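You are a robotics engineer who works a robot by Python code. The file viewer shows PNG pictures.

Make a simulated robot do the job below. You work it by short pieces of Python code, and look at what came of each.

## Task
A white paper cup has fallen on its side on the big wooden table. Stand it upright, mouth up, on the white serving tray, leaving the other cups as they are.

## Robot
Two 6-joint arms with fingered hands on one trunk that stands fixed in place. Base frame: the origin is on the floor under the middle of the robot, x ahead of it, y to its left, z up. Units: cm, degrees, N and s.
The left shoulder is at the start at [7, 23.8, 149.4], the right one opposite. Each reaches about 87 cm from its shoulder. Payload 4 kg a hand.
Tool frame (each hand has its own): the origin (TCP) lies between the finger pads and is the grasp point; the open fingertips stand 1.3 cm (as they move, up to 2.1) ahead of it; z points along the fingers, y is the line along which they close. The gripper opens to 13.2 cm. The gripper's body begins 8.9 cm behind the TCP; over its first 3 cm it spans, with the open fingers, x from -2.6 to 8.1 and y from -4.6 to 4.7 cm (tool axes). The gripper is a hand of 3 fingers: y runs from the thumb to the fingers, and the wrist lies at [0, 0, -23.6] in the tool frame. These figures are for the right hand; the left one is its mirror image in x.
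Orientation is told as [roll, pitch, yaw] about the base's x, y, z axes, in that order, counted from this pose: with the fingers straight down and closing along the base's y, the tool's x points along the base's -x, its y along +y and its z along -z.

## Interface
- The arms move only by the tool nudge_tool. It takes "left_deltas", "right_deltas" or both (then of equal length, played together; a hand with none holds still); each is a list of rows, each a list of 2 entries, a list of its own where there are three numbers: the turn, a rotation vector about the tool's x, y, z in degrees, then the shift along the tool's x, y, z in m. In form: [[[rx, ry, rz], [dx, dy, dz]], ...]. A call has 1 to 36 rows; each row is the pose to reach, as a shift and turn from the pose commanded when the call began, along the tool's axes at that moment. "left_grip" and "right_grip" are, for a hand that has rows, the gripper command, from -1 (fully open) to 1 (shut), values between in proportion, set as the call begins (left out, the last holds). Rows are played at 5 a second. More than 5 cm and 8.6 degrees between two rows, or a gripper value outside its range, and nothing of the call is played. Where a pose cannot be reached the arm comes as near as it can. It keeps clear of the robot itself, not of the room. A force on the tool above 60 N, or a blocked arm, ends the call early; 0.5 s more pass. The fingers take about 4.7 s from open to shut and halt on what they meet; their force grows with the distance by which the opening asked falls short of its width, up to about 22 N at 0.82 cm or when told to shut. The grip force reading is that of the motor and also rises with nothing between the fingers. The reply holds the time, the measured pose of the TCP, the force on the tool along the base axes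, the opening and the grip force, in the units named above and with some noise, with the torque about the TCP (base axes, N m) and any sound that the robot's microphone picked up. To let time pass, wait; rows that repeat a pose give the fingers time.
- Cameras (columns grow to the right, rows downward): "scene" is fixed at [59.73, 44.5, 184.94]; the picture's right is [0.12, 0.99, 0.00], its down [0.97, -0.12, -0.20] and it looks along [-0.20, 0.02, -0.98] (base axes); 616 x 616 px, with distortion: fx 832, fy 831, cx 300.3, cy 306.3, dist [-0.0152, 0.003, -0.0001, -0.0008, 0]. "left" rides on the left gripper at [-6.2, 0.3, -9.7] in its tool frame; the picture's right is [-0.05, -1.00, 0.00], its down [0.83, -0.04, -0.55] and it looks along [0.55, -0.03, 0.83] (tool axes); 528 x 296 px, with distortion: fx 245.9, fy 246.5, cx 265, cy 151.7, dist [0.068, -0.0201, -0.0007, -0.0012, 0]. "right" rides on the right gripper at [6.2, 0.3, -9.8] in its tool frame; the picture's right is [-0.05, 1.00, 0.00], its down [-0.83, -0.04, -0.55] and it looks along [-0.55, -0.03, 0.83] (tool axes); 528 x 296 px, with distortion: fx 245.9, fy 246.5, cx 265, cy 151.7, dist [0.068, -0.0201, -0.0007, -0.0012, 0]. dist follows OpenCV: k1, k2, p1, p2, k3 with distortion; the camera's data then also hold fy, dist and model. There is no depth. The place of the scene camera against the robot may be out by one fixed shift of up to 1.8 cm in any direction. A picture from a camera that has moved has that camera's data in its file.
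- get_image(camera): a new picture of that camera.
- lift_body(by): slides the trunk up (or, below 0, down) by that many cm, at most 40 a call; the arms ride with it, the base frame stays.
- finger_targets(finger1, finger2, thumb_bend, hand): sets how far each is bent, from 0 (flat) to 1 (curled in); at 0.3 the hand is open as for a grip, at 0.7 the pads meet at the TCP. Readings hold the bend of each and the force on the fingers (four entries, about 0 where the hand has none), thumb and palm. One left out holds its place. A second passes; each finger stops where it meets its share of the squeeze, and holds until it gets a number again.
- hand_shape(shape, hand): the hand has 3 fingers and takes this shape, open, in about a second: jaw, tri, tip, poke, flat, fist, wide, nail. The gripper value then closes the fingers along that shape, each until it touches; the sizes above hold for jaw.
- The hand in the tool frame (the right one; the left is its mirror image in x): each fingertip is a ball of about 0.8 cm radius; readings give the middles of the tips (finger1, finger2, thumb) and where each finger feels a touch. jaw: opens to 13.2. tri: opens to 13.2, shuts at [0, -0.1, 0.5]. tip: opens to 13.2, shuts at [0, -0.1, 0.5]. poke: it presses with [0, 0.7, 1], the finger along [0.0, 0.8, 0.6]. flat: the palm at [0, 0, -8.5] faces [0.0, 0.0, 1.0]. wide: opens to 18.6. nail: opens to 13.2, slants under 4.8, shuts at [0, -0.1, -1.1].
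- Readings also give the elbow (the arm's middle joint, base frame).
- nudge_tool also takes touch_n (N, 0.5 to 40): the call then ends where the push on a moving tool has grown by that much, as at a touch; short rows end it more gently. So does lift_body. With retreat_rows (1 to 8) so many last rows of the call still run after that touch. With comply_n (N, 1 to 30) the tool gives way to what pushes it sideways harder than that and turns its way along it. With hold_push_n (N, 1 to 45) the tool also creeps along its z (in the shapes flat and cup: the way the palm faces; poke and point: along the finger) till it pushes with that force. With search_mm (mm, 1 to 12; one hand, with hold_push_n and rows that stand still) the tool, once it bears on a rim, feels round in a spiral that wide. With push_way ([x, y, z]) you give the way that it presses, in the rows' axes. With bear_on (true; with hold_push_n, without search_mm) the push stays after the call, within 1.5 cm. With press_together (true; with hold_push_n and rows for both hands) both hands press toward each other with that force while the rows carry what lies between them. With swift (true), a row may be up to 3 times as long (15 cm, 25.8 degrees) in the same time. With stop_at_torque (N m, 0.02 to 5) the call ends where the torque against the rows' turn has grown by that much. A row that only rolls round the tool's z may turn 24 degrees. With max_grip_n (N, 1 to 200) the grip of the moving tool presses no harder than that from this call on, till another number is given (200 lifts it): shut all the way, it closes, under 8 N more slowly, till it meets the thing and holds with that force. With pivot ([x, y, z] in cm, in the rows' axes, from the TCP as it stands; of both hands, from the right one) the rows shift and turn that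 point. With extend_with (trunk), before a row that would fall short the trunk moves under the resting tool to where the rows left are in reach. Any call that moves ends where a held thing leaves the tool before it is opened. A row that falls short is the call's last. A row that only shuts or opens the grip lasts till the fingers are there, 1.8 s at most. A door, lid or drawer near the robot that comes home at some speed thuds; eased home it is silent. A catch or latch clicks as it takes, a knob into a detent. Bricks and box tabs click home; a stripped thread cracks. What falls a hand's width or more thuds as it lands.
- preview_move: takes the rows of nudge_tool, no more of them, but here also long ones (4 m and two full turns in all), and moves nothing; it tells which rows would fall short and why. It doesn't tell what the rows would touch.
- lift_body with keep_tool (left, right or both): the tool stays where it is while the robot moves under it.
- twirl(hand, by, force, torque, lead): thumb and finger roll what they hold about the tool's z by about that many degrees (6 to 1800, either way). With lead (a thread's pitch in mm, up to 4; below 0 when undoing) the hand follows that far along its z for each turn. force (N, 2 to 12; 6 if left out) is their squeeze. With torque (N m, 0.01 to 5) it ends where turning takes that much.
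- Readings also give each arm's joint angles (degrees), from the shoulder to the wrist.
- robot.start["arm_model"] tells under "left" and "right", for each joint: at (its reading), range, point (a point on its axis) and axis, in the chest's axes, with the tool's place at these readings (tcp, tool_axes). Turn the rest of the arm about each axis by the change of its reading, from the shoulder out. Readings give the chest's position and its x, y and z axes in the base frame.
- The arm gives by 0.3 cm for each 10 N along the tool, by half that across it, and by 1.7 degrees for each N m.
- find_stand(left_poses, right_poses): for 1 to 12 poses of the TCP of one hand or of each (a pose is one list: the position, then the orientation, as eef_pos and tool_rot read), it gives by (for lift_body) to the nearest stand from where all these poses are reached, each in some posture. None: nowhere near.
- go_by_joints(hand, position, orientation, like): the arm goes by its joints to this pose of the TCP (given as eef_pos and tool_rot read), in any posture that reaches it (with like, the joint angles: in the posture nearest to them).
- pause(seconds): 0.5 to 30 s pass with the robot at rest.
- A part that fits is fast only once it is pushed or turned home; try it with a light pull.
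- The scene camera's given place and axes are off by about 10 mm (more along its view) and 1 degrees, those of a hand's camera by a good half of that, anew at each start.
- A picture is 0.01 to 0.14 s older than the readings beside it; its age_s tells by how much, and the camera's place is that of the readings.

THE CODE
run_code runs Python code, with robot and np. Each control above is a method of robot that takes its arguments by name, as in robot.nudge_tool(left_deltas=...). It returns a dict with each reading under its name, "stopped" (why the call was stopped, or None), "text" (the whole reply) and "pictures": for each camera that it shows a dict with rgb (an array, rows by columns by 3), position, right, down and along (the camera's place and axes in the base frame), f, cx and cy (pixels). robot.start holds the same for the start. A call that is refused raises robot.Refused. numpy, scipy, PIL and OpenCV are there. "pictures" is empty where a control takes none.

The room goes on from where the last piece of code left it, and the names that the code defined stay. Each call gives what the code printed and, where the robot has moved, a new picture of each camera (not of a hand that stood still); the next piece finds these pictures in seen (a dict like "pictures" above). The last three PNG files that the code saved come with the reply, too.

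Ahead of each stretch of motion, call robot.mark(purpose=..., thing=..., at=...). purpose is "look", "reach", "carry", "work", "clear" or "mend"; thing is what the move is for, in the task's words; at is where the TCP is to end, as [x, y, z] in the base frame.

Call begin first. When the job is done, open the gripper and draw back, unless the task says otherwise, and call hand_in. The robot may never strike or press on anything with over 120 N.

Request:
begin()

```text
The code runs in /workdir/runs/start0.
clock: 0.0
left_eef_pos: [34.37, 51.88, 104.46]
left_tool_rot: [-0.1, 0.1, 0.0]
left_contact_force: [0.3, -0.5, -0.6]
left_moment: [-0.02, 0.0, 0.01]
left_opening: 13.19
left_gripper_force: 0.1
left_shape: jaw
left_bend: [0.3, 0.3, 0.3]
left_finger forces: [0.0, 0.1, 0.0, 0.1, 0.1, 0.1]
left_fingertips: [[-1.19, 7.43, 0.59], [1.13, 7.34, 0.48], [-0.09, -7.45, 0.41]]
left_joint angles: [-34.4, 85.6, 0.0, 102.8, -102.8, 57.5, -74.8]
left_elbow: [8.17, 55.76, 145.56]
right_eef_pos: [43.28, -23.65, 90.21]
right_tool_rot: [0.1, 0.1, -0.1]
right_contact_force: [0.5, 0.6, 0.4]
right_moment: [0.03, 0.02, 0.01]
right_opening: 13.21
right_gripper_force: 0.1
right_shape: jaw
right_bend: [0.3, 0.3, 0.3]
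right_finger forces: [0.1, 0.0, 0.1, 0.0, 0.1, 0.0]
right_fingertips: [[1.2, 7.41, 0.52], [-1.24, 7.37, 0.5], [-0.09, -7.47, 0.44]]
right_joint angles: [2.9, 0.1, 0.0, 85.9, 0.2, -88.7, -90.0]
right_elbow: [11.39, -23.81, 117.7]
trunk travel left (down, up): [-94.0, 0.0]
chest position: [0.21, 0.15, 149.29]
chest axes: [[1.0, 0.0, -0.0016], [0.0, 1.0, -0.0012], [0.0016, 0.0012, 1.0]]
at 0 s; pictures: scene, right, left
```

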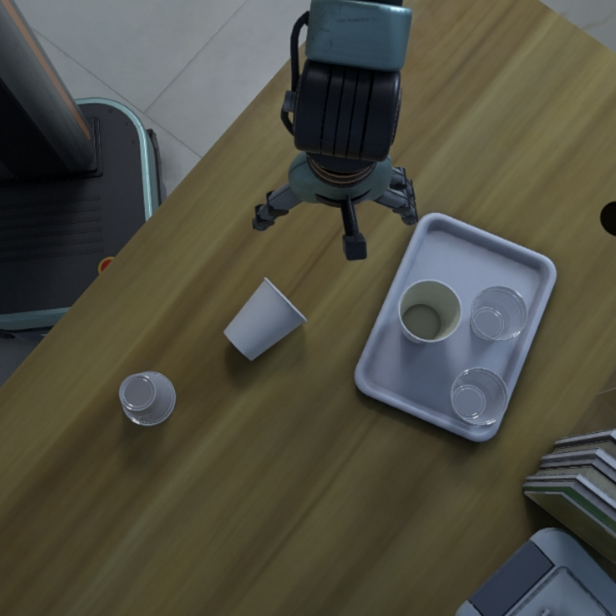

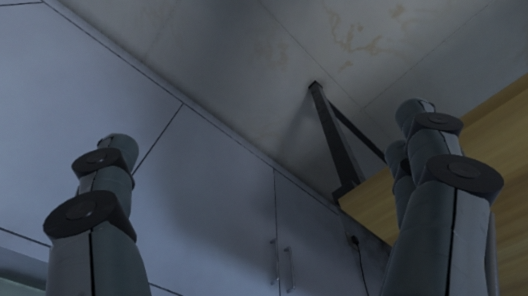

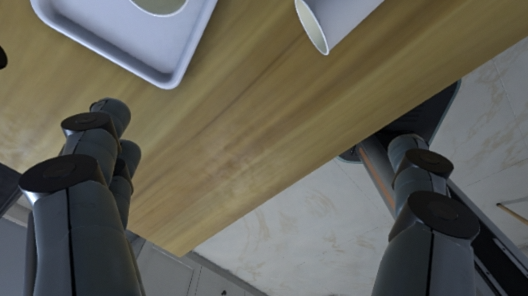

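```python
import pprint, cv2
from PIL import Image
s=robot.start
for k,v in s.items():
    if k not in('pictures','text'): print(k, v)
for c,p in s['pictures'].items():
    print(c,{k:v for k,v in p.items() if k!='rgb'})
P0=s['pictures']
Image.fromarray(P0['scene']['rgb']).resize((1232,1232),Image.LANCZOS).save('scene.png')
Image.fromarray(P0['left']['rgb']).resize((1584,888),Image.LANCZOS).save('left.png')
```

```text
stopped None
clock 0.0
left_eef_pos [34.37, 51.88, 104.46]
left_tool_rot [-0.1, 0.1, 0.0]
left_contact_force [0.3, -0.5, -0.6]
left_moment [-0.02, 0.0, 0.01]
left_opening 13.19
left_gripper_force 0.1
left_shape jaw
left_bend [0.3, 0.3, 0.3]
left_finger forces [0.0, 0.1, 0.0, 0.1, 0.1, 0.1]
left_fingertips [[-1.19, 7.43, 0.59], [1.13, 7.34, 0.48], [-0.09, -7.45, 0.41]]
left_joint angles [-34.4, 85.6, 0.0, 102.8, -102.8, 57.5, -74.8]
left_elbow [8.17, 55.76, 145.56]
right_eef_pos [43.28, -23.65, 90.21]
right_tool_rot [0.1, 0.1, -0.1]
right_contact_force [0.5, 0.6, 0.4]
right_moment [0.03, 0.02, 0.01]
right_opening 13.21
right_gripper_force 0.1
right_shape jaw
right_bend [0.3, 0.3, 0.3]
right_finger forces [0.1, 0.0, 0.1, 0.0, 0.1, 0.0]
right_fingertips [[1.2, 7.41, 0.52], [-1.24, 7.37, 0.5], [-0.09, -7.47, 0.44]]
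right_joint angles [2.9, 0.1, 0.0, 85.9, 0.2, -88.7, -90.0]
right_elbow [11.39, -23.81, 117.7]
trunk travel left (down, up) [-94.0, 0.0]
chest position [0.21, 0.15, 149.29]
chest axes [[1.0, 0.0, -0.0016], [0.0, 1.0, -0.0012], [0.0016, 0.0012, 1.0]]
arm_model {'left': {'at': [-34.43, 85.62, 0.0, 102.79, -102.8, 57.46, -74.81], 'range': [[-66.0, 170.0], [-23.0, 147.0], [0.0, 0.0], [2.0, 144.0], [-164.0, 164.0], [-115.0, 115.0], [-172.0, 172.0]], 'point': [[6.76, 16.61, 0.07], [6.76, 23.59, 0.08], [6.34, 33.18, -0.51], [7.85, 55.55, -3.59], [16.49, 56.24, -9.56], [33.97, 51.52, -21.06], [33.98, 51.52, -26.56]], 'axis': [[0.0, -1.0, -0.0012], [0.8257, 0.0007, -0.5641], [0.0, 0.0, 0.0], [-0.5625, -0.0754, -0.8234], [-0.8147, 0.2202, 0.5364], [0.2619, 0.9651, 0.0018], [-0.0021, -0.0013, 1.0]], 'slides': [False, False, False, False, False, False, False], 'tcp': [34.02, 51.55, -44.7], 'tool_axes': [[-1.0, 0.0, -0.0021], [0.0, 1.0, 0.0013], [0.0021, 0.0013, -1.0]]}, 'right': {'at': [2.91, 0.08, 0.0, 85.87, 0.17, -88.74, -89.99], 'range': [[-66.0, 170.0], [-23.0, 147.0], [0.0, 0.0], [2.0, 144.0], [-164.0, 164.0], [-115.0, 115.0], [-172.0, 172.0]], 'point': [[6.76, -16.97, 0.03], [6.76, -23.95, 0.03], [7.26, -23.95, -9.58], [11.42, -23.95, -31.83], [21.46, -23.96, -35.02], [42.91, -23.96, -35.44], [42.92, -23.94, -40.94]], 'axis': [[0.0, -1.0, -0.0012], [-0.9986, 0.0001, -0.0524], [0.0, 0.0, 0.0], [-0.0001, -1.0, 0.0002], [0.9998, -0.0001, -0.0196], [-0.0001, -1.0, -0.0027], [0.0024, 0.0027, -1.0]], 'slides': [False, False, False, False, False, False, False], 'tcp': [42.96, -23.89, -59.07], 'tool_axes': [[-1.0, 0.0003, -0.0024], [0.0003, 1.0, 0.0027], [0.0024, 0.0027, -1.0]]}}
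scene {'position': array([ 59.73,  44.5 , 184.94]), 'right': array([0.1236, 0.9923, 0.    ]), 'down': array([ 0.9719, -0.1211, -0.2017]), 'along': array([-0.2002,  0.0249, -0.9794]), 'f': 832.0, 'cx': 300.3, 'cy': 306.3, 'fy': 831.0, 'dist': array([-0.0152,  0.003 , -0.0001, -0.0008,  0.    ]), 'model': 'radial', 'age_s': 0.098}
right {'position': array([ 37.08, -23.3 ,  99.94]), 'right': array([0.0521, 0.9986, 0.002 ]), 'down': array([ 0.8309, -0.0444,  0.5547]), 'along': array([ 0.554 , -0.0273, -0.8321]), 'f': 245.9, 'cx': 265.0, 'cy': 151.7, 'fy': 246.5, 'dist': array([ 0.068 , -0.0201, -0.0007, -0.0012,  0.    ]), 'model': 'radial', 'age_s': 0.081}
left {'position': array([ 40.6 ,  52.13, 114.19]), 'right': array([ 0.0527, -0.9986, -0.0014]), 'down': array([-0.8302, -0.0446,  0.5558]), 'along': array([-0.5551, -0.0281, -0.8313]), 'f': 245.9, 'cx': 265.0, 'cy': 151.7, 'fy': 246.5, 'dist': array([ 0.068 , -0.0201, -0.0007, -0.0012,  0.    ]), 'model': 'radial', 'age_s': 0.086}
at 0 s; pictures: scene.png, left.png
```

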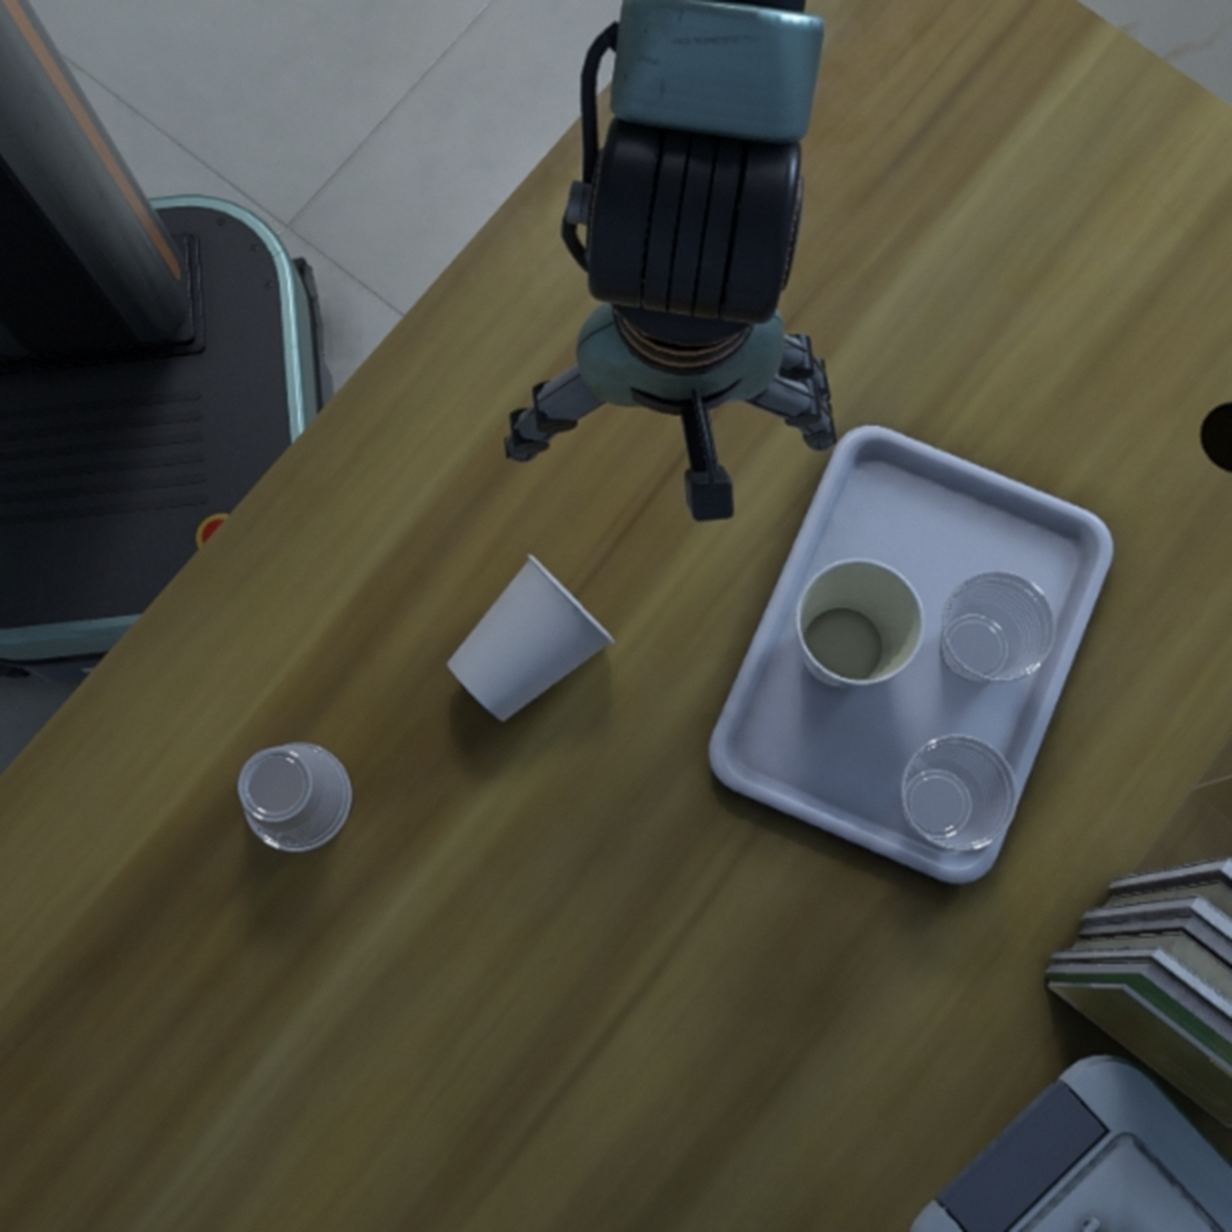

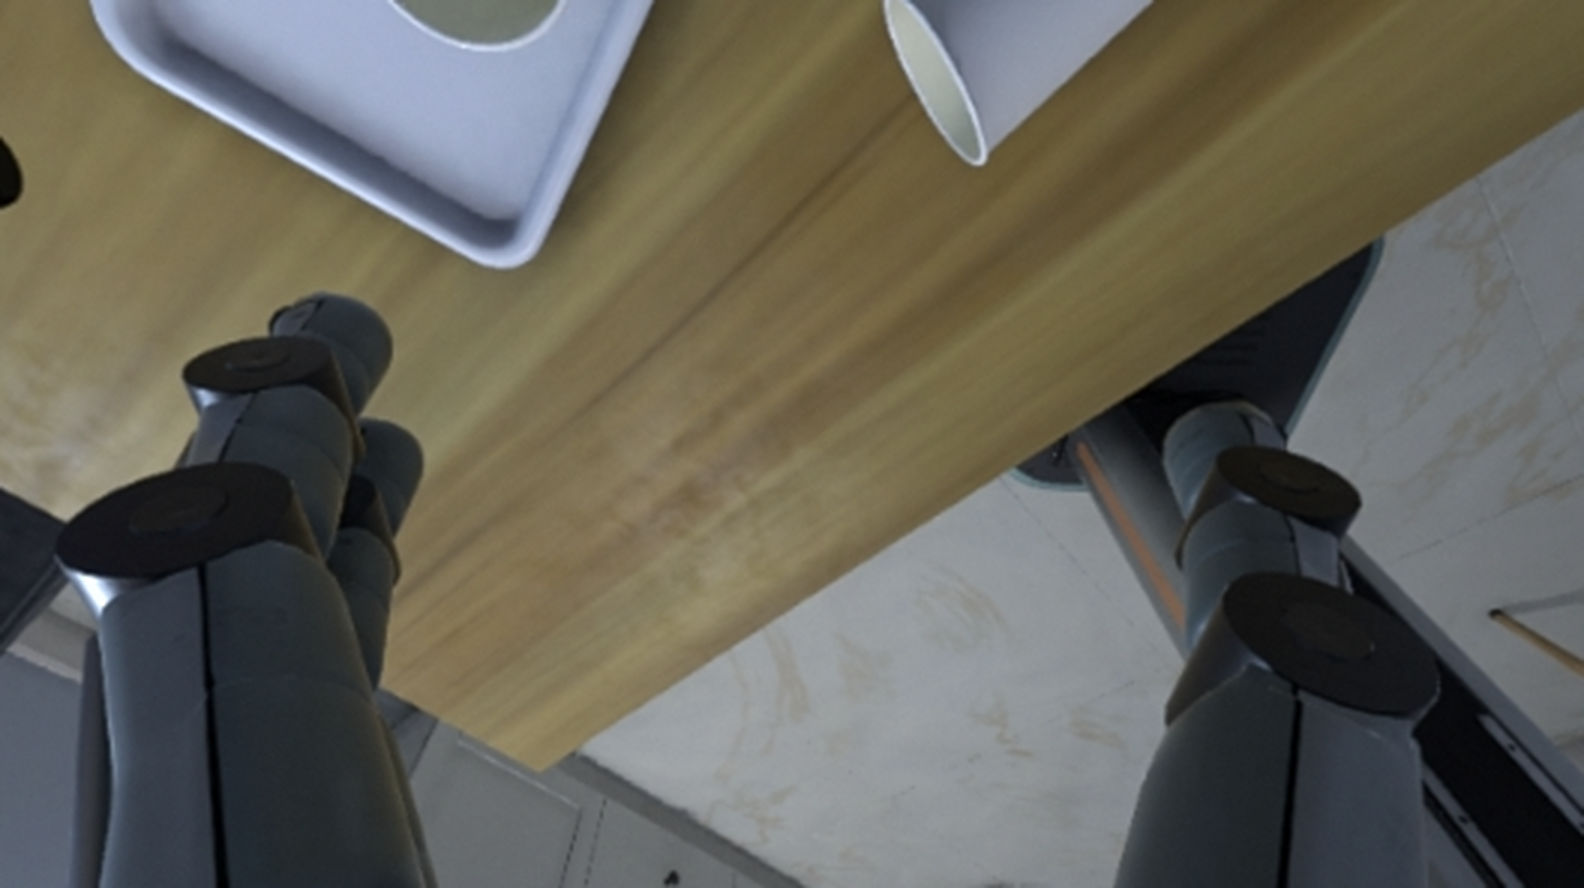

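```python
from scipy.spatial.transform import Rotation as Rot
from scipy.optimize import least_squares
def K(p): return np.array([[p['f'],0,p['cx']],[0,p.get('fy',p['f']),p['cy']],[0,0,1]])
def Rc(p): return np.array([p['right'],p['down'],p['along']])
def ray(p,uv):
    n=cv2.undistortPoints(np.array([[uv]],float),K(p),np.array(p['dist']))[0,0]
    d=Rc(p).T@np.array([n[0],n[1],1]); return np.array(p['position']),d/np.linalg.norm(d)
def onz(p,uv,z):
    o,d=ray(p,uv); return o+d*(z-o[2])/d[2]
def proj(p,X):
    X=np.atleast_2d(X).astype(float); Xc=(X-np.array(p['position']))@Rc(p).T
    uv,_=cv2.projectPoints(Xc,np.zeros(3),np.zeros(3),K(p),np.array(p['dist'])); return uv[:,0]
def tri(obs):
    A=np.zeros((3,3));b=np.zeros(3)
    for p,uv in obs:
        o,d=ray(p,uv);M=np.eye(3)-np.outer(d,d);A+=M;b+=M@o
    X=np.linalg.solve(A,b)
    return X,[proj(p,X)[0]-uv for p,uv in obs]
S,L=P0['scene'],P0['left']
print('rim tip',tri([(S,(264.8,277.3)),(L,(326.5,54))]))
print('tray corner',tri([(S,(430,213)),(L,(170,89))]))
print('other cup rim',tri([(S,(430,279.5)),(L,(162,16))]))
for z in (70,72,74,76,78,80):
    print(z)
    for p,pts in((S,[(0,386),(100,272),(300,50)]),(L,[(180,256.5),(338,156),(527,37)])):
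        X=np.array([onz(p,u,z) for u in pts]); d=X[-1]-X[0]; d/=np.linalg.norm(d); n=np.array([d[1],-d[0],0]); 
        print('  ',X.round(1).tolist(),n.round(3),(X@n).round(2))
print(proj(S,[[34.37,51.88-7.45,104.46-.4],[34.37+1.19,51.88+7.43,104.46-.5]]))
def crop(p,box,name,k=6):
    im=Image.fromarray(p['rgb']).crop(box); im=im.resize((im.width*k,im.height*k),Image.BICUBIC); im.save(name)
crop(S,(200,180,360,380),'a.png'); crop(S,(340,190,570,450),'b.png',5)
```

```text
rim tip (array([32.99793589, 43.01073755, 76.90115491]), [array([-0.30439494, -0.98069221]), array([-0.0196575 , -1.00828624])])
tray corner (array([26.59731836, 66.31868044, 76.51140803]), [array([-0.99114799, -1.72538442]), array([-0.85880237, -1.65960261])])
other cup rim (array([36.60006598, 64.48434715, 79.34931085]), [array([ 0.29033037, -0.7647093 ]), array([ 0.35802551, -0.80784013])])
70
   [[42.3, 4.8, 70.0], [27.8, 19.8, 70.0], [-3.0, 52.3, 70.0]] [0.724 0.69  0.   ] [33.9  33.72 33.9 ]
   [[-27.3, 73.7, 70.0], [10.8, 34.7, 70.0], [35.1, 10.3, 70.0]] [-0.713 -0.701  0.   ] [-32.2  -32.06 -32.2 ]
72
   [[42.6, 5.5, 72.0], [28.3, 20.2, 72.0], [-1.9, 52.1, 72.0]] [0.724 0.69  0.   ] [34.6  34.42 34.6 ]
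   [[-24.2, 72.7, 72.0], [12.2, 35.5, 72.0], [35.3, 12.1, 72.0]] [-0.713 -0.701  0.   ] [-33.7  -33.57 -33.7 ]
74
   [[42.9, 6.1, 74.0], [28.9, 20.6, 74.0], [-0.8, 52.0, 74.0]] [0.724 0.69  0.   ] [35.3  35.12 35.3 ]
   [[-21.1, 71.7, 74.0], [13.5, 36.3, 74.0], [35.6, 14.0, 74.0]] [-0.713 -0.701  0.   ] [-35.21 -35.08 -35.21]
76
   [[43.2, 6.8, 76.0], [29.4, 21.0, 76.0], [0.3, 51.9, 76.0]] [0.724 0.69  0.   ] [35.99 35.82 35.99]
   [[-18.1, 70.8, 76.0], [14.9, 37.1, 76.0], [35.8, 15.9, 76.0]] [-0.713 -0.701  0.   ] [-36.72 -36.6  -36.72]
78
   [[43.5, 7.5, 78.0], [30.0, 21.5, 78.0], [1.4, 51.7, 78.0]] [0.724 0.69  0.   ] [36.69 36.52 36.69]
   [[-15.0, 69.8, 78.0], [16.2, 37.9, 78.0], [36.1, 17.8, 78.0]] [-0.713 -0.701  0.   ] [-38.23 -38.11 -38.23]
80
   [[43.8, 8.2, 80.0], [30.5, 21.9, 80.0], [2.5, 51.6, 80.0]] [0.724 0.69  0.   ] [37.39 37.22 37.39]
   [[-11.9, 68.8, 80.0], [17.6, 38.7, 80.0], [36.3, 19.7, 80.0]] [-0.713 -0.701  0.   ] [-39.73 -39.62 -39.73]
[[268.66982039 224.22688647]
 [415.46142013 218.35223093]]
at 0 s; pictures: a.png, b.png
```

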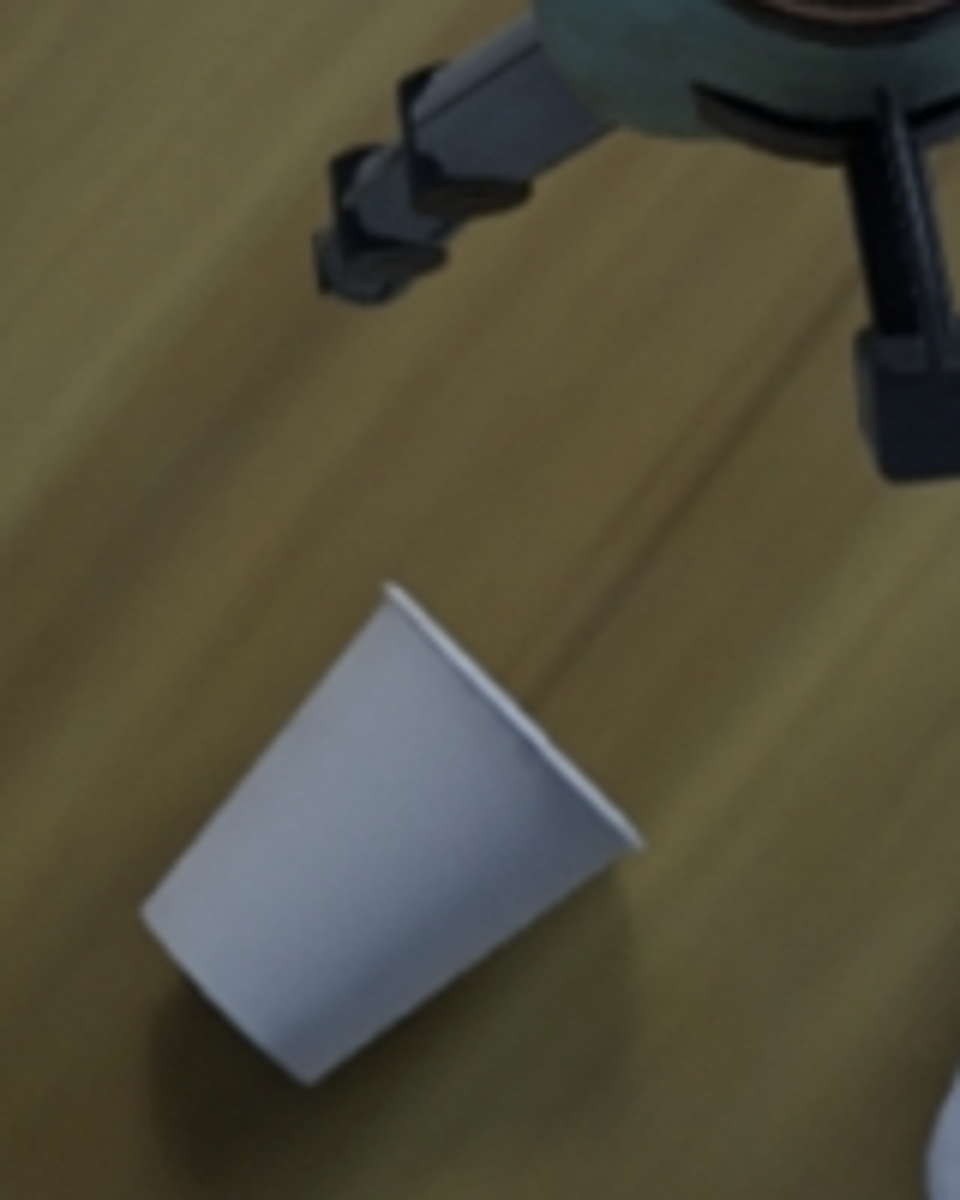

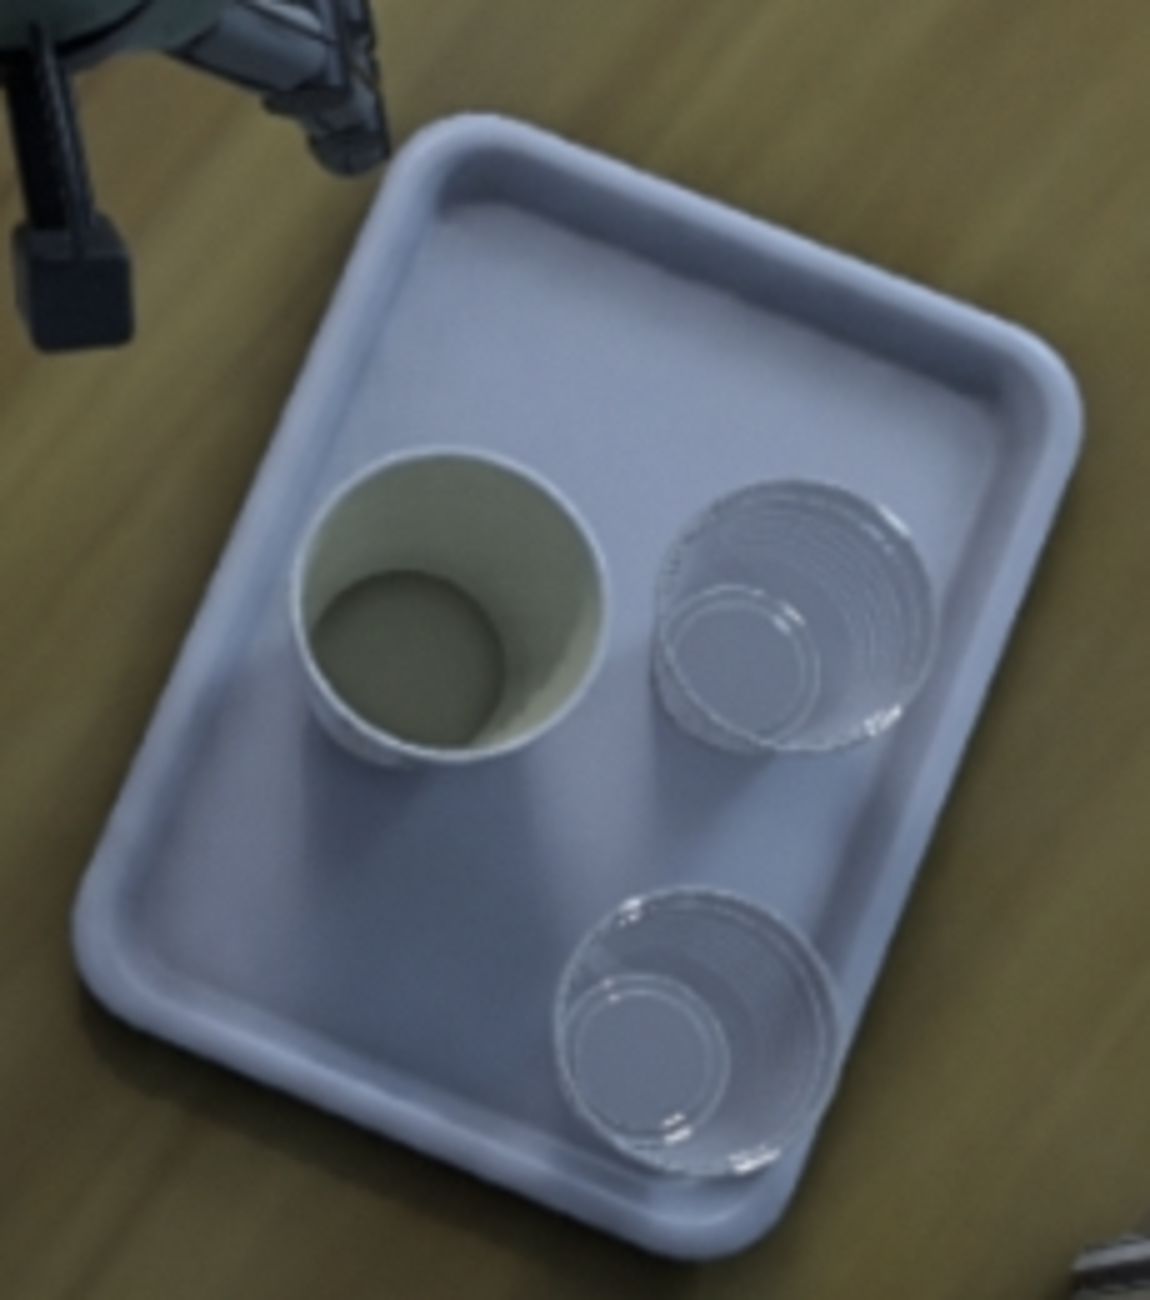

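```python
S2=dict(S); S2['position']=np.array(S['position'])+np.array([0.2,0.5,0])
def b(u,v): return (340+(u+.5)/5-.5,190+(v+.5)/5-.5)
def a_(u,v): return (200+(u+.5)/6-.5,180+(v+.5)/6-.5)
zt=74
r1,r2=onz(S2,a_(388,581),zt+4),onz(S2,a_(645,850),zt+4)
b1,b2=onz(S2,a_(138,912),zt+2.7),onz(S2,a_(308,1088),zt+2.7)
print('rim',r1,r2,(r1+r2)/2,np.linalg.norm(r1-r2)); print('base',b1,b2,(b1+b2)/2,np.linalg.norm(b1-b2))
ax=(r1+r2-b1-b2)/2; print(ax,np.linalg.norm(ax),np.degrees(np.arctan2(ax[1],ax[0])))
for n,top,bot,rr in (('paper',(450,605),(407,668),158),('clear1',(797,615),(738,668),140),('clear2',(696,1032),(645,1057),143)):
    print(n,onz(S2,b(*bot),zt+.6).round(1),[onz(S2,b(*top),zt+h).round(1) for h in (7,8,9.5)],np.linalg.norm(onz(S2,b(*top),zt+9)-onz(S2,b(top[0]+rr,top[1]),zt+9)))
print('tray floor',[onz(S2,b(*u),zt+.4).round(1) for u in ((450,190),(1010,400),(700,1175),(145,925))])
print('inv cup',onz(S2,(148.5,398.5),zt))
# top view
def topview(p,z,x0=15,x1=70,y0=20,y1=90,k=16):
    xs=np.arange(x0,x1,1/k); ys=np.arange(y0,y1,1/k)
    G=np.stack(list(np.meshgrid(xs,ys,indexing='ij'))+[np.full((len(xs),len(ys)),z)],-1)
    uv=proj(p,G.reshape(-1,3)).reshape(len(xs),len(ys),2).astype(np.float32)
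    im=cv2.remap(p['rgb'],uv[...,0],uv[...,1],cv2.INTER_CUBIC)
    im=np.clip(im*1.4,0,255).astype(np.uint8)
    for x in range(x0,x1,5):
        cv2.line(im,(0,(x-x0)*k),(im.shape[1],(x-x0)*k),(255,255,0),1); cv2.putText(im,str(x),(2,(x-x0)*k+14),0,.5,(255,255,255),1)
    for y in range(y0,y1,5):
        cv2.line(im,((y-y0)*k,0),((y-y0)*k,im.shape[0]),(255,255,0),1); cv2.putText(im,str(y),((y-y0)*k+2,30),0,.5,(255,255,255),1)
    return im
Image.fromarray(topview(S2,74.4)).save('top.png')
AM=s['arm_model']['left']
CH=np.array(s['chest position']); CA=np.array(s['chest axes'])
def fk(q,dz=0,allp=False):
    T=np.eye(4);pts=[]
    for i in range(7):
        axx=np.array(AM['axis'][i]); p=np.array(AM['point'][i])
        pts.append((T@np.r_[p,1])[:3])
        if np.linalg.norm(axx)<.5: continue
        R=Rot.from_rotvec(axx/np.linalg.norm(axx)*np.radians(q[i]-AM['at'][i])).as_matrix()
        M=np.eye(4);M[:3,:3]=R;M[:3,3]=p-R@p;T=T@M
    pos=CA.T@(T@np.r_[AM['tcp'],1])[:3]+CH+[0,0,dz]; R=CA.T@T[:3,:3]@np.array(AM['tool_axes']).T
    if allp: return pos,R,np.array(pts)@CA+CH+[0,0,dz]
    return pos,R
print(fk(AM['at'],allp=True))
```

```text
rim [33.4736196  43.48884533 78.        ] [40.16278479 48.35192928 78.        ] [36.81820219 45.9203873  78.        ] 8.270097731582549
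base [39.92219739 37.15084147 76.7       ] [44.26571414 40.42536562 76.7       ] [42.09395577 38.78810354 76.7       ] 5.439544662178149
[-5.27575357  7.13228376  1.3       ] 8.966217003506365 126.49034983810331
paper [41.7 63.7 74.6] [array([41.3, 63.9, 81. ]), array([41.5, 63.8, 82. ]), array([41.7, 63.5, 83.5])] 3.9576315884401865
clear1 [42.8 72.6 74.6] [array([42.6, 72.7, 81. ]), array([42.8, 72.4, 82. ]), array([43. , 72. , 83.5])] 3.511836308078501
clear2 [52.9 68.3 74.6] [array([52.8, 68.4, 81. ]), array([52.9, 68.1, 82. ]), array([53. , 67.8, 83.5])] 3.5127741495629525
tray floor [array([28.5, 67. , 74.4]), array([36.3, 81.3, 74.4]), array([56.1, 69.3, 74.4]), array([47.7, 55.7, 74.4])]
inv cup [47.20868773 26.2149975  74.        ]
(array([ 34.15848 ,  51.64636 , 104.473708]), array([[-1.00000336e+00,  2.08000000e-06,  5.00000000e-04],
       [-2.52000000e-06,  1.00000156e+00,  1.00000000e-04],
       [-5.00000000e-04,  1.00000000e-04, -1.00000492e+00]]), array([[  6.970112,  16.760084, 149.329252],
       [  6.970128,  23.740096, 149.330876],
       [  6.549184,  33.329388, 148.73004 ],
       [  8.054256,  55.695692, 145.62078 ],
       [ 16.684704,  56.378528, 139.636128],
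       [ 34.146304,  51.644728, 128.113824],
       [ 34.147504,  51.638128, 122.613808]]))
at 0 s; pictures: top.png
```

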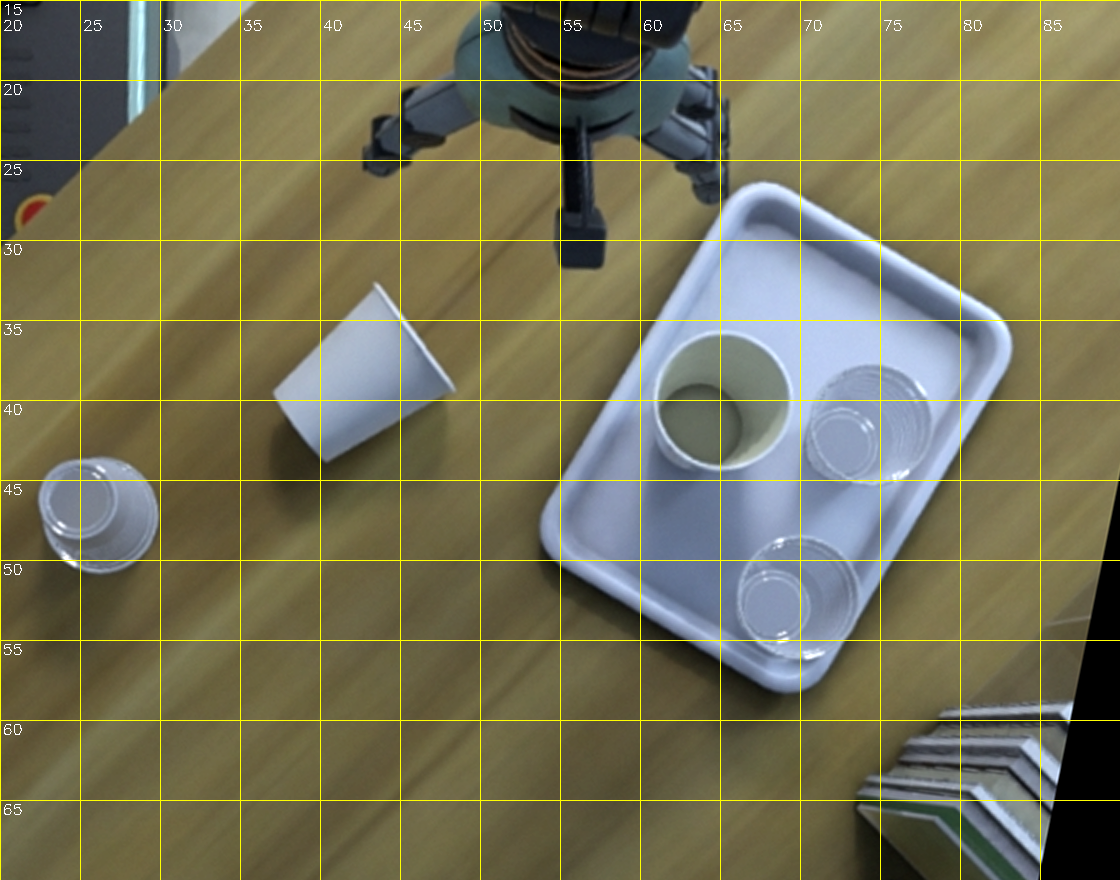

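```python
Rr=P0['right']
for z in (0,10):
    X=np.array([onz(Rr,u,z) for u in ((50,0),(183,100),(335,208))]); d=X[-1]-X[0]; d/=np.linalg.norm(d); n=np.array([d[1],-d[0],0]); print(X.round(1),n,X@n,'hand',np.array([43.3,-23.65,0])@n)
print('table corner',onz(Rr,(338,200),74))
Image.fromarray(Rr['rgb']).resize((1584,888),Image.LANCZOS).save('right.png')
lo=np.array([r[0] for r in AM['range']]);hi=np.array([r[1] for r in AM['range']]);idx=[0,1,3,4,5,6]
def ik(pos,R,q0,dz):
    def f(x):
        q=np.zeros(7);q[idx]=x;p,Rm=fk(q,dz)
        return np.r_[p-pos,30*Rot.from_matrix(R@Rm.T).as_rotvec()]
    r=least_squares(f,np.clip(np.array(q0)[idx],lo[idx]+.01,hi[idx]-.01),bounds=(lo[idx],hi[idx]))
    q=np.zeros(7);q[idx]=r.x;return q,np.linalg.norm(r.fun)
R0=np.diag([-1.,1,-1])
def rpy2R(e): return Rot.from_euler('xyz',e,degrees=True).as_matrix()@R0
def R2rpy(R): return Rot.from_matrix(R@R0.T).as_euler('xyz',degrees=True)
for opt in 'BA':
  for al in (50,):
    tilt=90-8.5-al
    Rg=rpy2R([0,tilt,126.5]) if opt=='B' else rpy2R([0,-tilt,126.5-180])
    print(opt,al,'z',Rg[:,2].round(2))
    for dz in (-10,-15,-20,-25,-30):
        qg,e=ik(np.array([39.2,42.7,77.5]),Rg,np.array(AM['at'])+[0,0,0,0,0,0,120 if opt=='B' else -50],dz)
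        print(dz,'grasp',qg.round(0),round(e,2))
        for yaw in (-7,10):
            Rp=rpy2R([0,-al,yaw]) if opt=='B' else rpy2R([0,al,yaw-180])
            qp,e=ik(np.array([33.7,69.2,79.5]),Rp,qg,dz)
            print('     place',yaw,qp.round(0),round(e,2),fk(qp,dz,True)[2][3].round(0))
```

```text
[[ 39.2 -95.    0. ]
 [ 75.5 -59.9   0. ]
 [144.3  11.4  -0. ]] [ 0.7114293  -0.70275768  0.        ] [94.65961688 95.83680902 94.65961688] hand 47.425107646069165
[[ 39.  -87.8  10. ]
 [ 71.7 -56.3  10. ]
 [133.6   7.9  10. ]] [ 0.7114293  -0.70275768  0.        ] [89.46594421 90.52534646 89.46594421] hand 47.42510764606916
table corner [ 63.29007671 -14.0309945   74.        ]
B 50 z [ 0.31 -0.42 -0.85]
-10 grasp [  -8.   38.    0.   66. -102.   57.    2.] 0.0
     place -7 [ -43.   58.    0.   67. -164.  -22.  -51.] 9.04 [ -2.  51. 125.]
     place 10 [ -32.   50.    0.   62. -164.  -14.  -50.] 4.76 [ -2.  48. 120.]
-15 grasp [-15.  45.   0.  79. -99.  56.  12.] 0.0
     place -7 [ -48.   66.    0.   67. -164.  -26.  -43.] 5.78 [ -1.  53. 123.]
     place 10 [ -39.   58.    0.   66. -164.  -16.  -41.] 2.06 [ -1.  51. 119.]
-20 grasp [-21.  54.   0.  89. -94.  54.  20.] 0.0
     place -7 [ -50.   72.    0.   65. -164.  -32.  -37.] 2.45 [  1.  54. 121.]
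     place 10 [ -48.   69.    0.   70. -146.  -18.  -46.] 0.0 [  0.  54. 119.]
-25 grasp [-29.  68.   0.  97. -83.  46.  25.] 0.0
     place -7 [ -63.   83.    0.   65. -144.  -39.  -43.] 0.0 [  5.  56. 120.]
     place 10 [ -66.   84.    0.   74. -110.  -29.  -64.] 1.93 [  5.  56. 120.]
-30 grasp [-41.  90.   0. 101. -59.  32.  20.] 1.37
     place -7 [ -66.   87.    0.   60. -143.  -48.  -39.] 3.26 [  7.  56. 116.]
     place 10 [ -66.   86.    0.   69. -118.  -34.  -53.] 5.83 [  6.  56. 116.]
A 50 z [ 0.31 -0.42 -0.85]
-10 grasp [ -10.   38.    0.   71. -105.   56. -172.] 1.24
     place -7 [ -66.   98.    0.   75. -164.  -15. -172.] 20.16 [ 12.  56. 138.]
     place 10 [ -64.   92.    0.   78. -164.   -5. -172.] 16.39 [  9.  56. 137.]
-15 grasp [ -15.   45.    0.   79.  -99.   56. -168.] 0.0
     place -7 [ -66.   98.    0.   71. -164.  -20. -172.] 17.59 [ 12.  55. 134.]
     place 10 [ -63.   93.    0.   75. -164.   -8. -172.] 13.64 [ 10.  56. 132.]
-20 grasp [ -21.   54.    0.   89.  -94.   54. -160.] 0.0
     place -7 [ -66.   99.    0.   66. -164.  -28. -172.] 15.7 [ 13.  55. 129.]
     place 10 [ -62.   93.    0.   72. -164.  -12. -172.] 11.83 [ 10.  56. 128.]
-25 grasp [ -29.   69.    0.   97.  -83.   46. -155.] 0.0
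     place -7 [ -66.   99.    0.   59. -164.  -37. -172.] 14.52 [ 13.  55. 124.]
     place 10 [ -60.   94.    0.   68. -164.  -19. -172.] 11.23 [ 10.  56. 123.]
-30 grasp [ -41.   90.    0.  101.  -59.   32. -160.] 1.38
     place -7 [ -65.   99.    0.   52. -164.  -48. -172.] 13.92 [ 13.  55. 119.]
     place 10 [ -59.   94.    0.   61. -164.  -29. -172.] 11.73 [ 10.  56. 118.]
at 0 s; pictures: right.png
```

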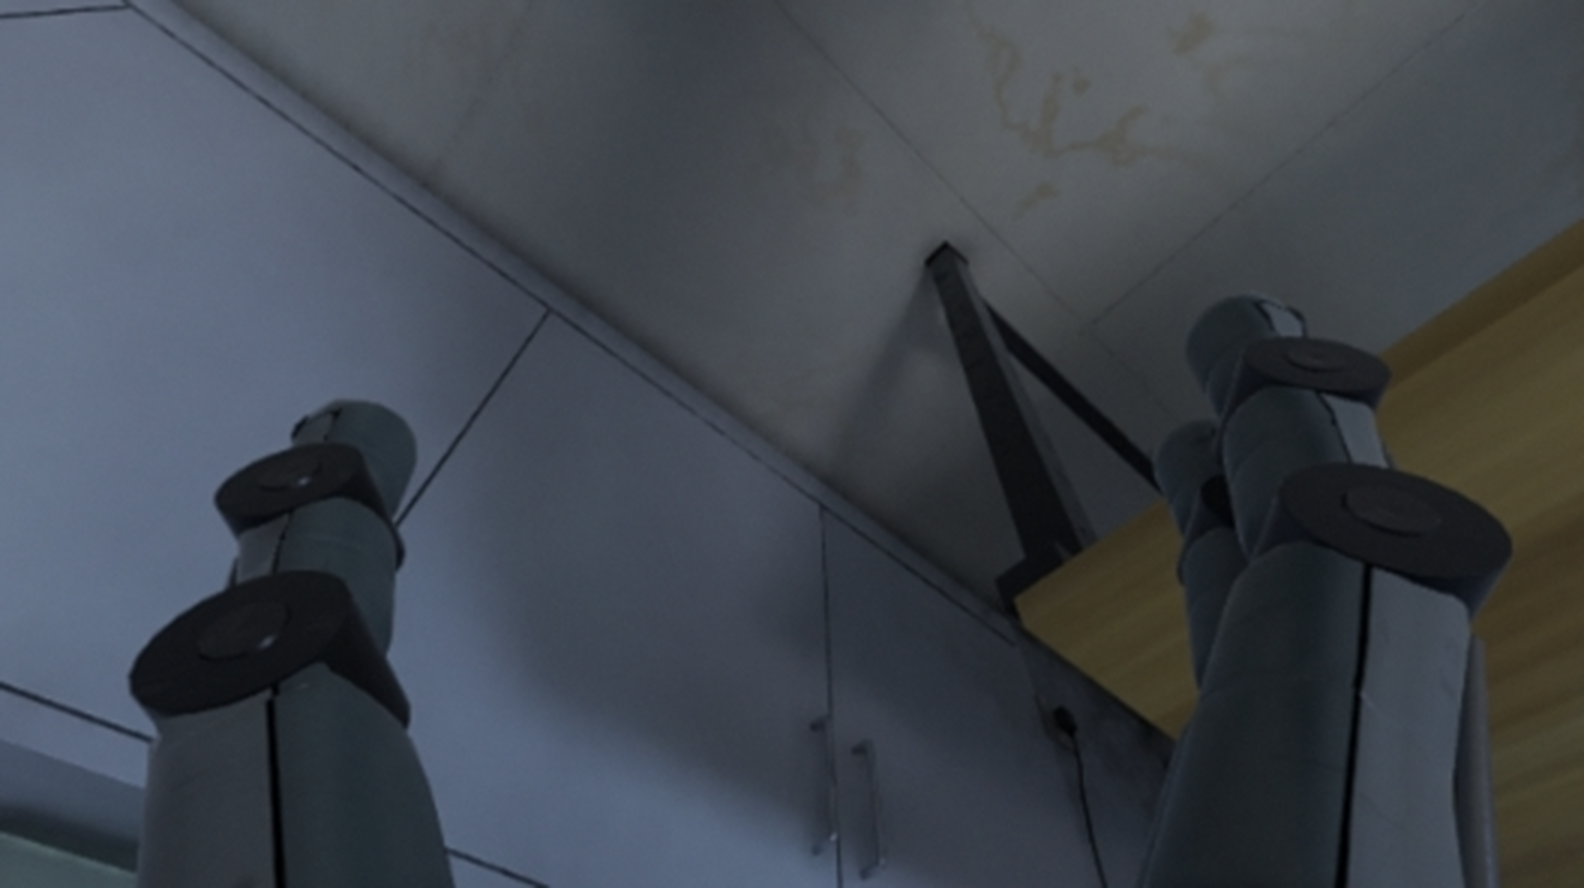

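```python
def marg(q): return min(np.min((q-lo)[idx]),np.min((hi-q)[idx]))
for al in (42,46,50):
    for dz in (-15,-18,-21):
        for yaw in (5,12,20):
            Rp=rpy2R([0,-al,yaw]); p=np.array([33.5,69,79.3]); q=np.array([-40,60,0,70,-120,-15,-60.]); out=[]
            for pp in (p,p+[0,0,6],p-6*Rp[:,2],p-6*Rp[:,2]+[0,0,6]):
                best=None
                qq,e=ik(pp,Rp,q,dz); out.append(str(qq[idx].round(0).astype(int).tolist())+'%.1f'%e)
            print(al,dz,yaw,*out)
```

```text
42 -15 5 [-48, 67, 72, -164, -12, -35]3.8 [-55, 78, 72, -155, -18, -32]0.0 [-60, 76, 72, -144, -22, -43]0.0 [-66, 83, 68, -138, -31, -41]4.2
42 -15 12 [-44, 64, 73, -164, -7, -33]2.7 [-62, 83, 77, -115, -16, -60]0.0 [-66, 80, 78, -110, -20, -67]0.1 [-66, 82, 73, -122, -24, -53]5.1
42 -15 20 [-35, 59, 69, -62, 6, -137]0.0 [-66, 87, 81, -77, -17, -87]0.2 [-66, 81, 83, -79, -18, -92]0.5 [-66, 83, 80, -87, -20, -82]5.7
42 -18 5 [-50, 72, 72, -164, -15, -29]1.8 [-66, 87, 71, -131, -25, -45]1.7 [-66, 82, 71, -134, -27, -47]1.9 [-66, 84, 64, -143, -36, -35]6.4
42 -18 12 [-48, 70, 73, -164, -9, -27]0.8 [-66, 87, 75, -113, -20, -57]2.3 [-66, 81, 76, -116, -22, -60]2.6 [-66, 84, 69, -130, -28, -43]7.5
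42 -18 20 [-46, 68, 75, -125, -1, -61]0.0 [-66, 88, 80, -82, -18, -82]2.8 [-66, 82, 82, -82, -19, -88]3.1 [-66, 84, 78, -95, -22, -73]8.3
42 -21 5 [-55, 78, 72, -155, -18, -32]0.0 [-66, 88, 68, -136, -29, -38]4.0 [-66, 83, 68, -138, -31, -41]4.2 [-66, 85, 59, -147, -42, -28]8.5
42 -21 12 [-62, 83, 77, -115, -16, -60]0.0 [-66, 88, 72, -121, -23, -48]4.8 [-66, 82, 73, -122, -24, -53]5.1 [-66, 85, 64, -138, -34, -34]9.7
42 -21 20 [-66, 87, 81, -77, -17, -87]0.2 [-66, 89, 78, -89, -18, -73]5.3 [-66, 83, 80, -87, -20, -82]5.7 [-66, 85, 74, -107, -24, -59]10.8
46 -15 5 [-44, 63, 70, -164, -15, -39]3.5 [-52, 74, 70, -153, -20, -37]0.0 [-56, 71, 69, -149, -24, -44]0.0 [-66, 80, 69, -132, -33, -49]3.5
46 -15 12 [-41, 60, 69, -164, -10, -37]2.1 [-58, 78, 76, -120, -17, -61]0.0 [-61, 74, 76, -117, -21, -67]0.0 [-66, 80, 74, -116, -28, -61]4.4
46 -15 20 [-37, 58, 69, -164, -4, -35]0.6 [-61, 81, 81, -80, -17, -92]0.0 [-65, 77, 83, -82, -21, -93]0.0 [-66, 80, 81, -85, -25, -87]5.0
46 -18 5 [-47, 68, 70, -164, -18, -33]1.5 [-66, 85, 72, -124, -28, -53]1.2 [-66, 79, 72, -129, -30, -54]1.2 [-66, 81, 65, -137, -38, -43]5.8
46 -18 12 [-44, 66, 70, -164, -12, -31]0.3 [-66, 85, 76, -107, -24, -65]1.8 [-66, 79, 76, -111, -25, -67]2.0 [-66, 81, 71, -122, -31, -54]6.8
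46 -18 20 [-45, 66, 75, -111, -5, -79]0.0 [-66, 86, 81, -80, -22, -86]2.3 [-66, 79, 82, -83, -24, -90]2.5 [-66, 81, 80, -89, -27, -82]7.6
46 -21 5 [-52, 74, 70, -153, -20, -37]0.0 [-66, 86, 69, -129, -31, -46]3.5 [-66, 80, 69, -132, -33, -49]3.5 [-66, 83, 60, -141, -43, -37]7.9
46 -21 12 [-58, 78, 76, -120, -17, -61]0.0 [-66, 86, 73, -113, -26, -58]4.3 [-66, 80, 74, -116, -28, -61]4.4 [-66, 82, 66, -128, -36, -45]9.1
46 -21 20 [-61, 81, 81, -80, -17, -92]0.0 [-66, 87, 79, -84, -23, -81]4.8 [-66, 80, 81, -85, -25, -87]5.0 [-66, 81, 77, -96, -28, -74]10.1
50 -15 5 [-41, 60, 66, -164, -19, -42]3.1 [-50, 71, 69, -153, -23, -41]0.0 [-52, 66, 67, -152, -27, -45]0.0 [-66, 78, 69, -128, -36, -55]2.7
50 -15 12 [-38, 57, 66, -164, -14, -41]1.6 [-54, 73, 74, -123, -19, -63]0.0 [-57, 68, 74, -124, -22, -66]0.0 [-66, 77, 75, -112, -31, -67]3.6
50 -15 20 [-35, 55, 66, -158, -8, -44]0.0 [-57, 75, 80, -86, -18, -93]0.0 [-60, 70, 81, -90, -22, -93]0.0 [-66, 77, 82, -85, -29, -89]4.2
50 -18 5 [-44, 64, 67, -164, -21, -37]1.3 [-66, 84, 73, -120, -31, -59]0.6 [-66, 77, 72, -125, -33, -60]0.4 [-66, 79, 66, -131, -40, -50]5.0
50 -18 12 [-41, 62, 68, -161, -16, -38]0.0 [-66, 83, 77, -103, -28, -70]1.2 [-66, 76, 77, -109, -29, -72]1.2 [-66, 78, 72, -116, -34, -62]6.0
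50 -18 20 [-44, 63, 74, -114, -9, -79]0.0 [-66, 84, 81, -79, -27, -89]1.7 [-66, 76, 83, -84, -28, -92]1.6 [-66, 78, 81, -88, -31, -86]6.7
50 -21 5 [-50, 71, 69, -153, -23, -41]0.0 [-66, 85, 70, -123, -34, -53]2.9 [-66, 78, 69, -128, -36, -55]2.7 [-66, 80, 62, -135, -45, -44]7.1
50 -21 12 [-54, 73, 74, -123, -19, -63]0.0 [-66, 84, 74, -107, -30, -65]3.7 [-66, 77, 75, -112, -31, -67]3.6 [-66, 79, 69, -121, -38, -55]8.3
50 -21 20 [-57, 75, 80, -86, -18, -93]0.0 [-66, 85, 80, -82, -28, -85]4.2 [-66, 77, 82, -85, -29, -89]4.2 [-66, 79, 79, -91, -33, -81]9.2
at 0 s; pictures: none, as the robot has not moved
```

```python
for al in (48,54):
    for dz in (-9,-12,-15):
        for yaw in (-7,3,12):
            Rp=rpy2R([0,-al,yaw]); p=np.array([33.5,69,79.3]); q=np.array([-40,60,0,70,20,20,130.]); out=[]
            for pp in (p,p+[0,0,10],p-6*Rp[:,2],p-10*Rp[:,2]+[0,0,2]):
                qq,e=ik(pp,Rp,q,dz); out.append(str(qq[idx].round(0).astype(int).tolist())+'%.1f'%e)
            print(al,dz,yaw,*out)
def sm(t): t=np.clip(t,0,1); return t*t*(3-2*t)
al=52;dz=-12
q=np.array([-10,40,0,70,-100,56,5.])
for t in np.linspace(0,1,21):
    R=rpy2R([0,(81.5-al)-81.5*t,126.5+(0-126.5)*t])
    p=np.array([39.2,42.7,87])*(1-t)+np.array([32,68,88])*t
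    q,e=ik(p,R,q,dz); print(round(t,2),q[idx].round(0),round(e,2))
```

```text
48 -9 -7 [4, 46, 11, -44, 54, 151]1.9 [-31, 62, 52, -19, 39, 163]0.0 [-13, 51, 25, -33, 54, 154]0.0 [-39, 61, 48, -8, 45, 151]0.0
48 -9 3 [4, 44, 11, -39, 48, 154]0.1 [-41, 65, 63, -1, 24, 157]0.0 [-30, 53, 48, -15, 34, 157]0.0 [-53, 65, 64, 21, 30, 138]0.0
48 -9 12 [-14, 45, 37, -29, 28, 163]0.0 [-46, 67, 71, 28, 14, 138]0.0 [-37, 54, 60, 2, 20, 149]0.0 [-60, 67, 74, 56, 23, 114]0.0
48 -12 -7 [4, 48, 11, -45, 57, 153]0.2 [-44, 70, 60, 0, 35, 156]0.0 [-28, 57, 42, -21, 46, 157]0.0 [-53, 69, 57, 11, 43, 144]0.0
48 -12 3 [-17, 50, 39, -31, 36, 164]0.0 [-55, 76, 70, 34, 25, 137]0.0 [-40, 59, 58, -1, 29, 152]0.0 [-66, 74, 70, 46, 34, 125]0.3
48 -12 12 [-24, 50, 51, -23, 22, 167]0.0 [-64, 82, 77, 75, 23, 110]0.0 [-47, 61, 68, 26, 18, 134]0.0 [-66, 73, 76, 66, 28, 110]1.5
48 -15 -7 [-16, 53, 37, -34, 46, 162]0.0 [-66, 86, 66, 39, 39, 136]0.2 [-40, 63, 53, -6, 41, 154]0.0 [-66, 77, 61, 32, 45, 136]0.6
48 -15 3 [-27, 55, 52, -22, 30, 166]0.0 [-66, 85, 70, 53, 32, 128]1.5 [-52, 68, 66, 22, 28, 140]0.0 [-66, 75, 67, 44, 38, 129]2.6
48 -15 12 [-33, 56, 61, -11, 17, 164]0.0 [-66, 85, 76, 74, 26, 114]2.4 [-59, 71, 75, 59, 21, 114]0.0 [-66, 74, 74, 63, 31, 115]4.0
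54 -9 -7 [2, 45, 11, -36, 56, 146]2.9 [-27, 58, 46, -15, 45, 155]0.0 [-4, 48, 11, -31, 63, 145]0.9 [-29, 55, 35, -11, 56, 147]0.0
54 -9 3 [2, 43, 11, -30, 51, 147]1.0 [-38, 61, 59, 5, 30, 148]0.0 [-24, 49, 39, -11, 42, 148]0.0 [-46, 58, 57, 16, 38, 137]0.0
54 -9 12 [-9, 42, 28, -18, 36, 149]0.0 [-43, 62, 68, 33, 19, 129]0.0 [-34, 49, 54, 9, 27, 139]0.0 [-53, 59, 69, 44, 28, 117]0.0
54 -12 -7 [2, 47, 11, -37, 59, 148]1.2 [-39, 65, 56, 0, 41, 151]0.0 [-19, 52, 29, -21, 56, 150]0.0 [-43, 61, 48, 4, 51, 144]0.0
54 -12 3 [-12, 47, 30, -23, 43, 153]0.0 [-50, 70, 67, 29, 29, 135]0.0 [-36, 54, 51, 2, 37, 145]0.0 [-58, 66, 65, 35, 38, 127]0.0
54 -12 12 [-21, 47, 46, -9, 27, 151]0.0 [-56, 73, 75, 64, 24, 111]0.0 [-43, 55, 63, 26, 24, 129]0.0 [-65, 69, 76, 67, 33, 106]0.0
54 -15 -7 [-9, 50, 25, -30, 55, 153]0.0 [-54, 76, 63, 25, 40, 139]0.0 [-33, 58, 44, -7, 49, 149]0.0 [-57, 69, 56, 23, 49, 136]0.0
54 -15 3 [-24, 52, 46, -14, 35, 154]0.0 [-66, 82, 71, 59, 36, 121]0.5 [-46, 61, 61, 19, 34, 137]0.0 [-66, 72, 68, 48, 42, 122]1.0
54 -15 12 [-31, 53, 57, 3, 22, 147]0.0 [-66, 82, 77, 78, 32, 107]1.4 [-53, 63, 71, 49, 25, 116]0.0 [-66, 70, 75, 66, 36, 108]2.4
0.0 [-22.  57.  93. -95.  53.  25.] 0.0
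0.05 [-18.  57.  91. -98.  61.  21.] 0.0
0.1 [ -15.   56.   89. -103.   67.   16.] 0.0
0.15 [ -13.   55.   88. -107.   72.   11.] 0.0
0.2 [ -11.   55.   88. -112.   76.    7.] 0.0
0.25 [ -10.   54.   89. -116.   78.    2.] 0.0
0.3 [ -11.   54.   90. -120.   79.   -3.] 0.0
0.35 [ -12.   55.   91. -124.   79.   -7.] 0.0
0.4 [ -14.   57.   93. -127.   77.  -11.] 0.0
0.45 [ -18.   59.   95. -130.   73.  -14.] 0.0
0.5 [ -22.   62.   97. -132.   68.  -16.] 0.0
0.55 [ -28.   66.   99. -134.   60.  -17.] 0.0
0.6 [ -35.   72.  100. -136.   51.  -15.] 0.0
0.65 [ -45.   80.  101. -142.   39.   -7.] 0.0
0.7 [ -57.   90.   99. -158.   28.   12.] 0.42
0.75 [ -54.   84.   96. -164.   24.    5.] 1.25
0.8 [ -51.   78.   91. -164.   17.   -8.] 2.39
0.85 [ -49.   74.   83. -164.    5.  -18.] 3.07
0.9 [-66.  84.  84. -88. -20. -86.] 0.45
0.95 [ -60.   76.   77. -124.  -22.  -62.] 0.0
1.0 [ -49.   68.   66. -159.  -30.  -41.] 0.0
at 0 s; pictures: none, as the robot has not moved
```

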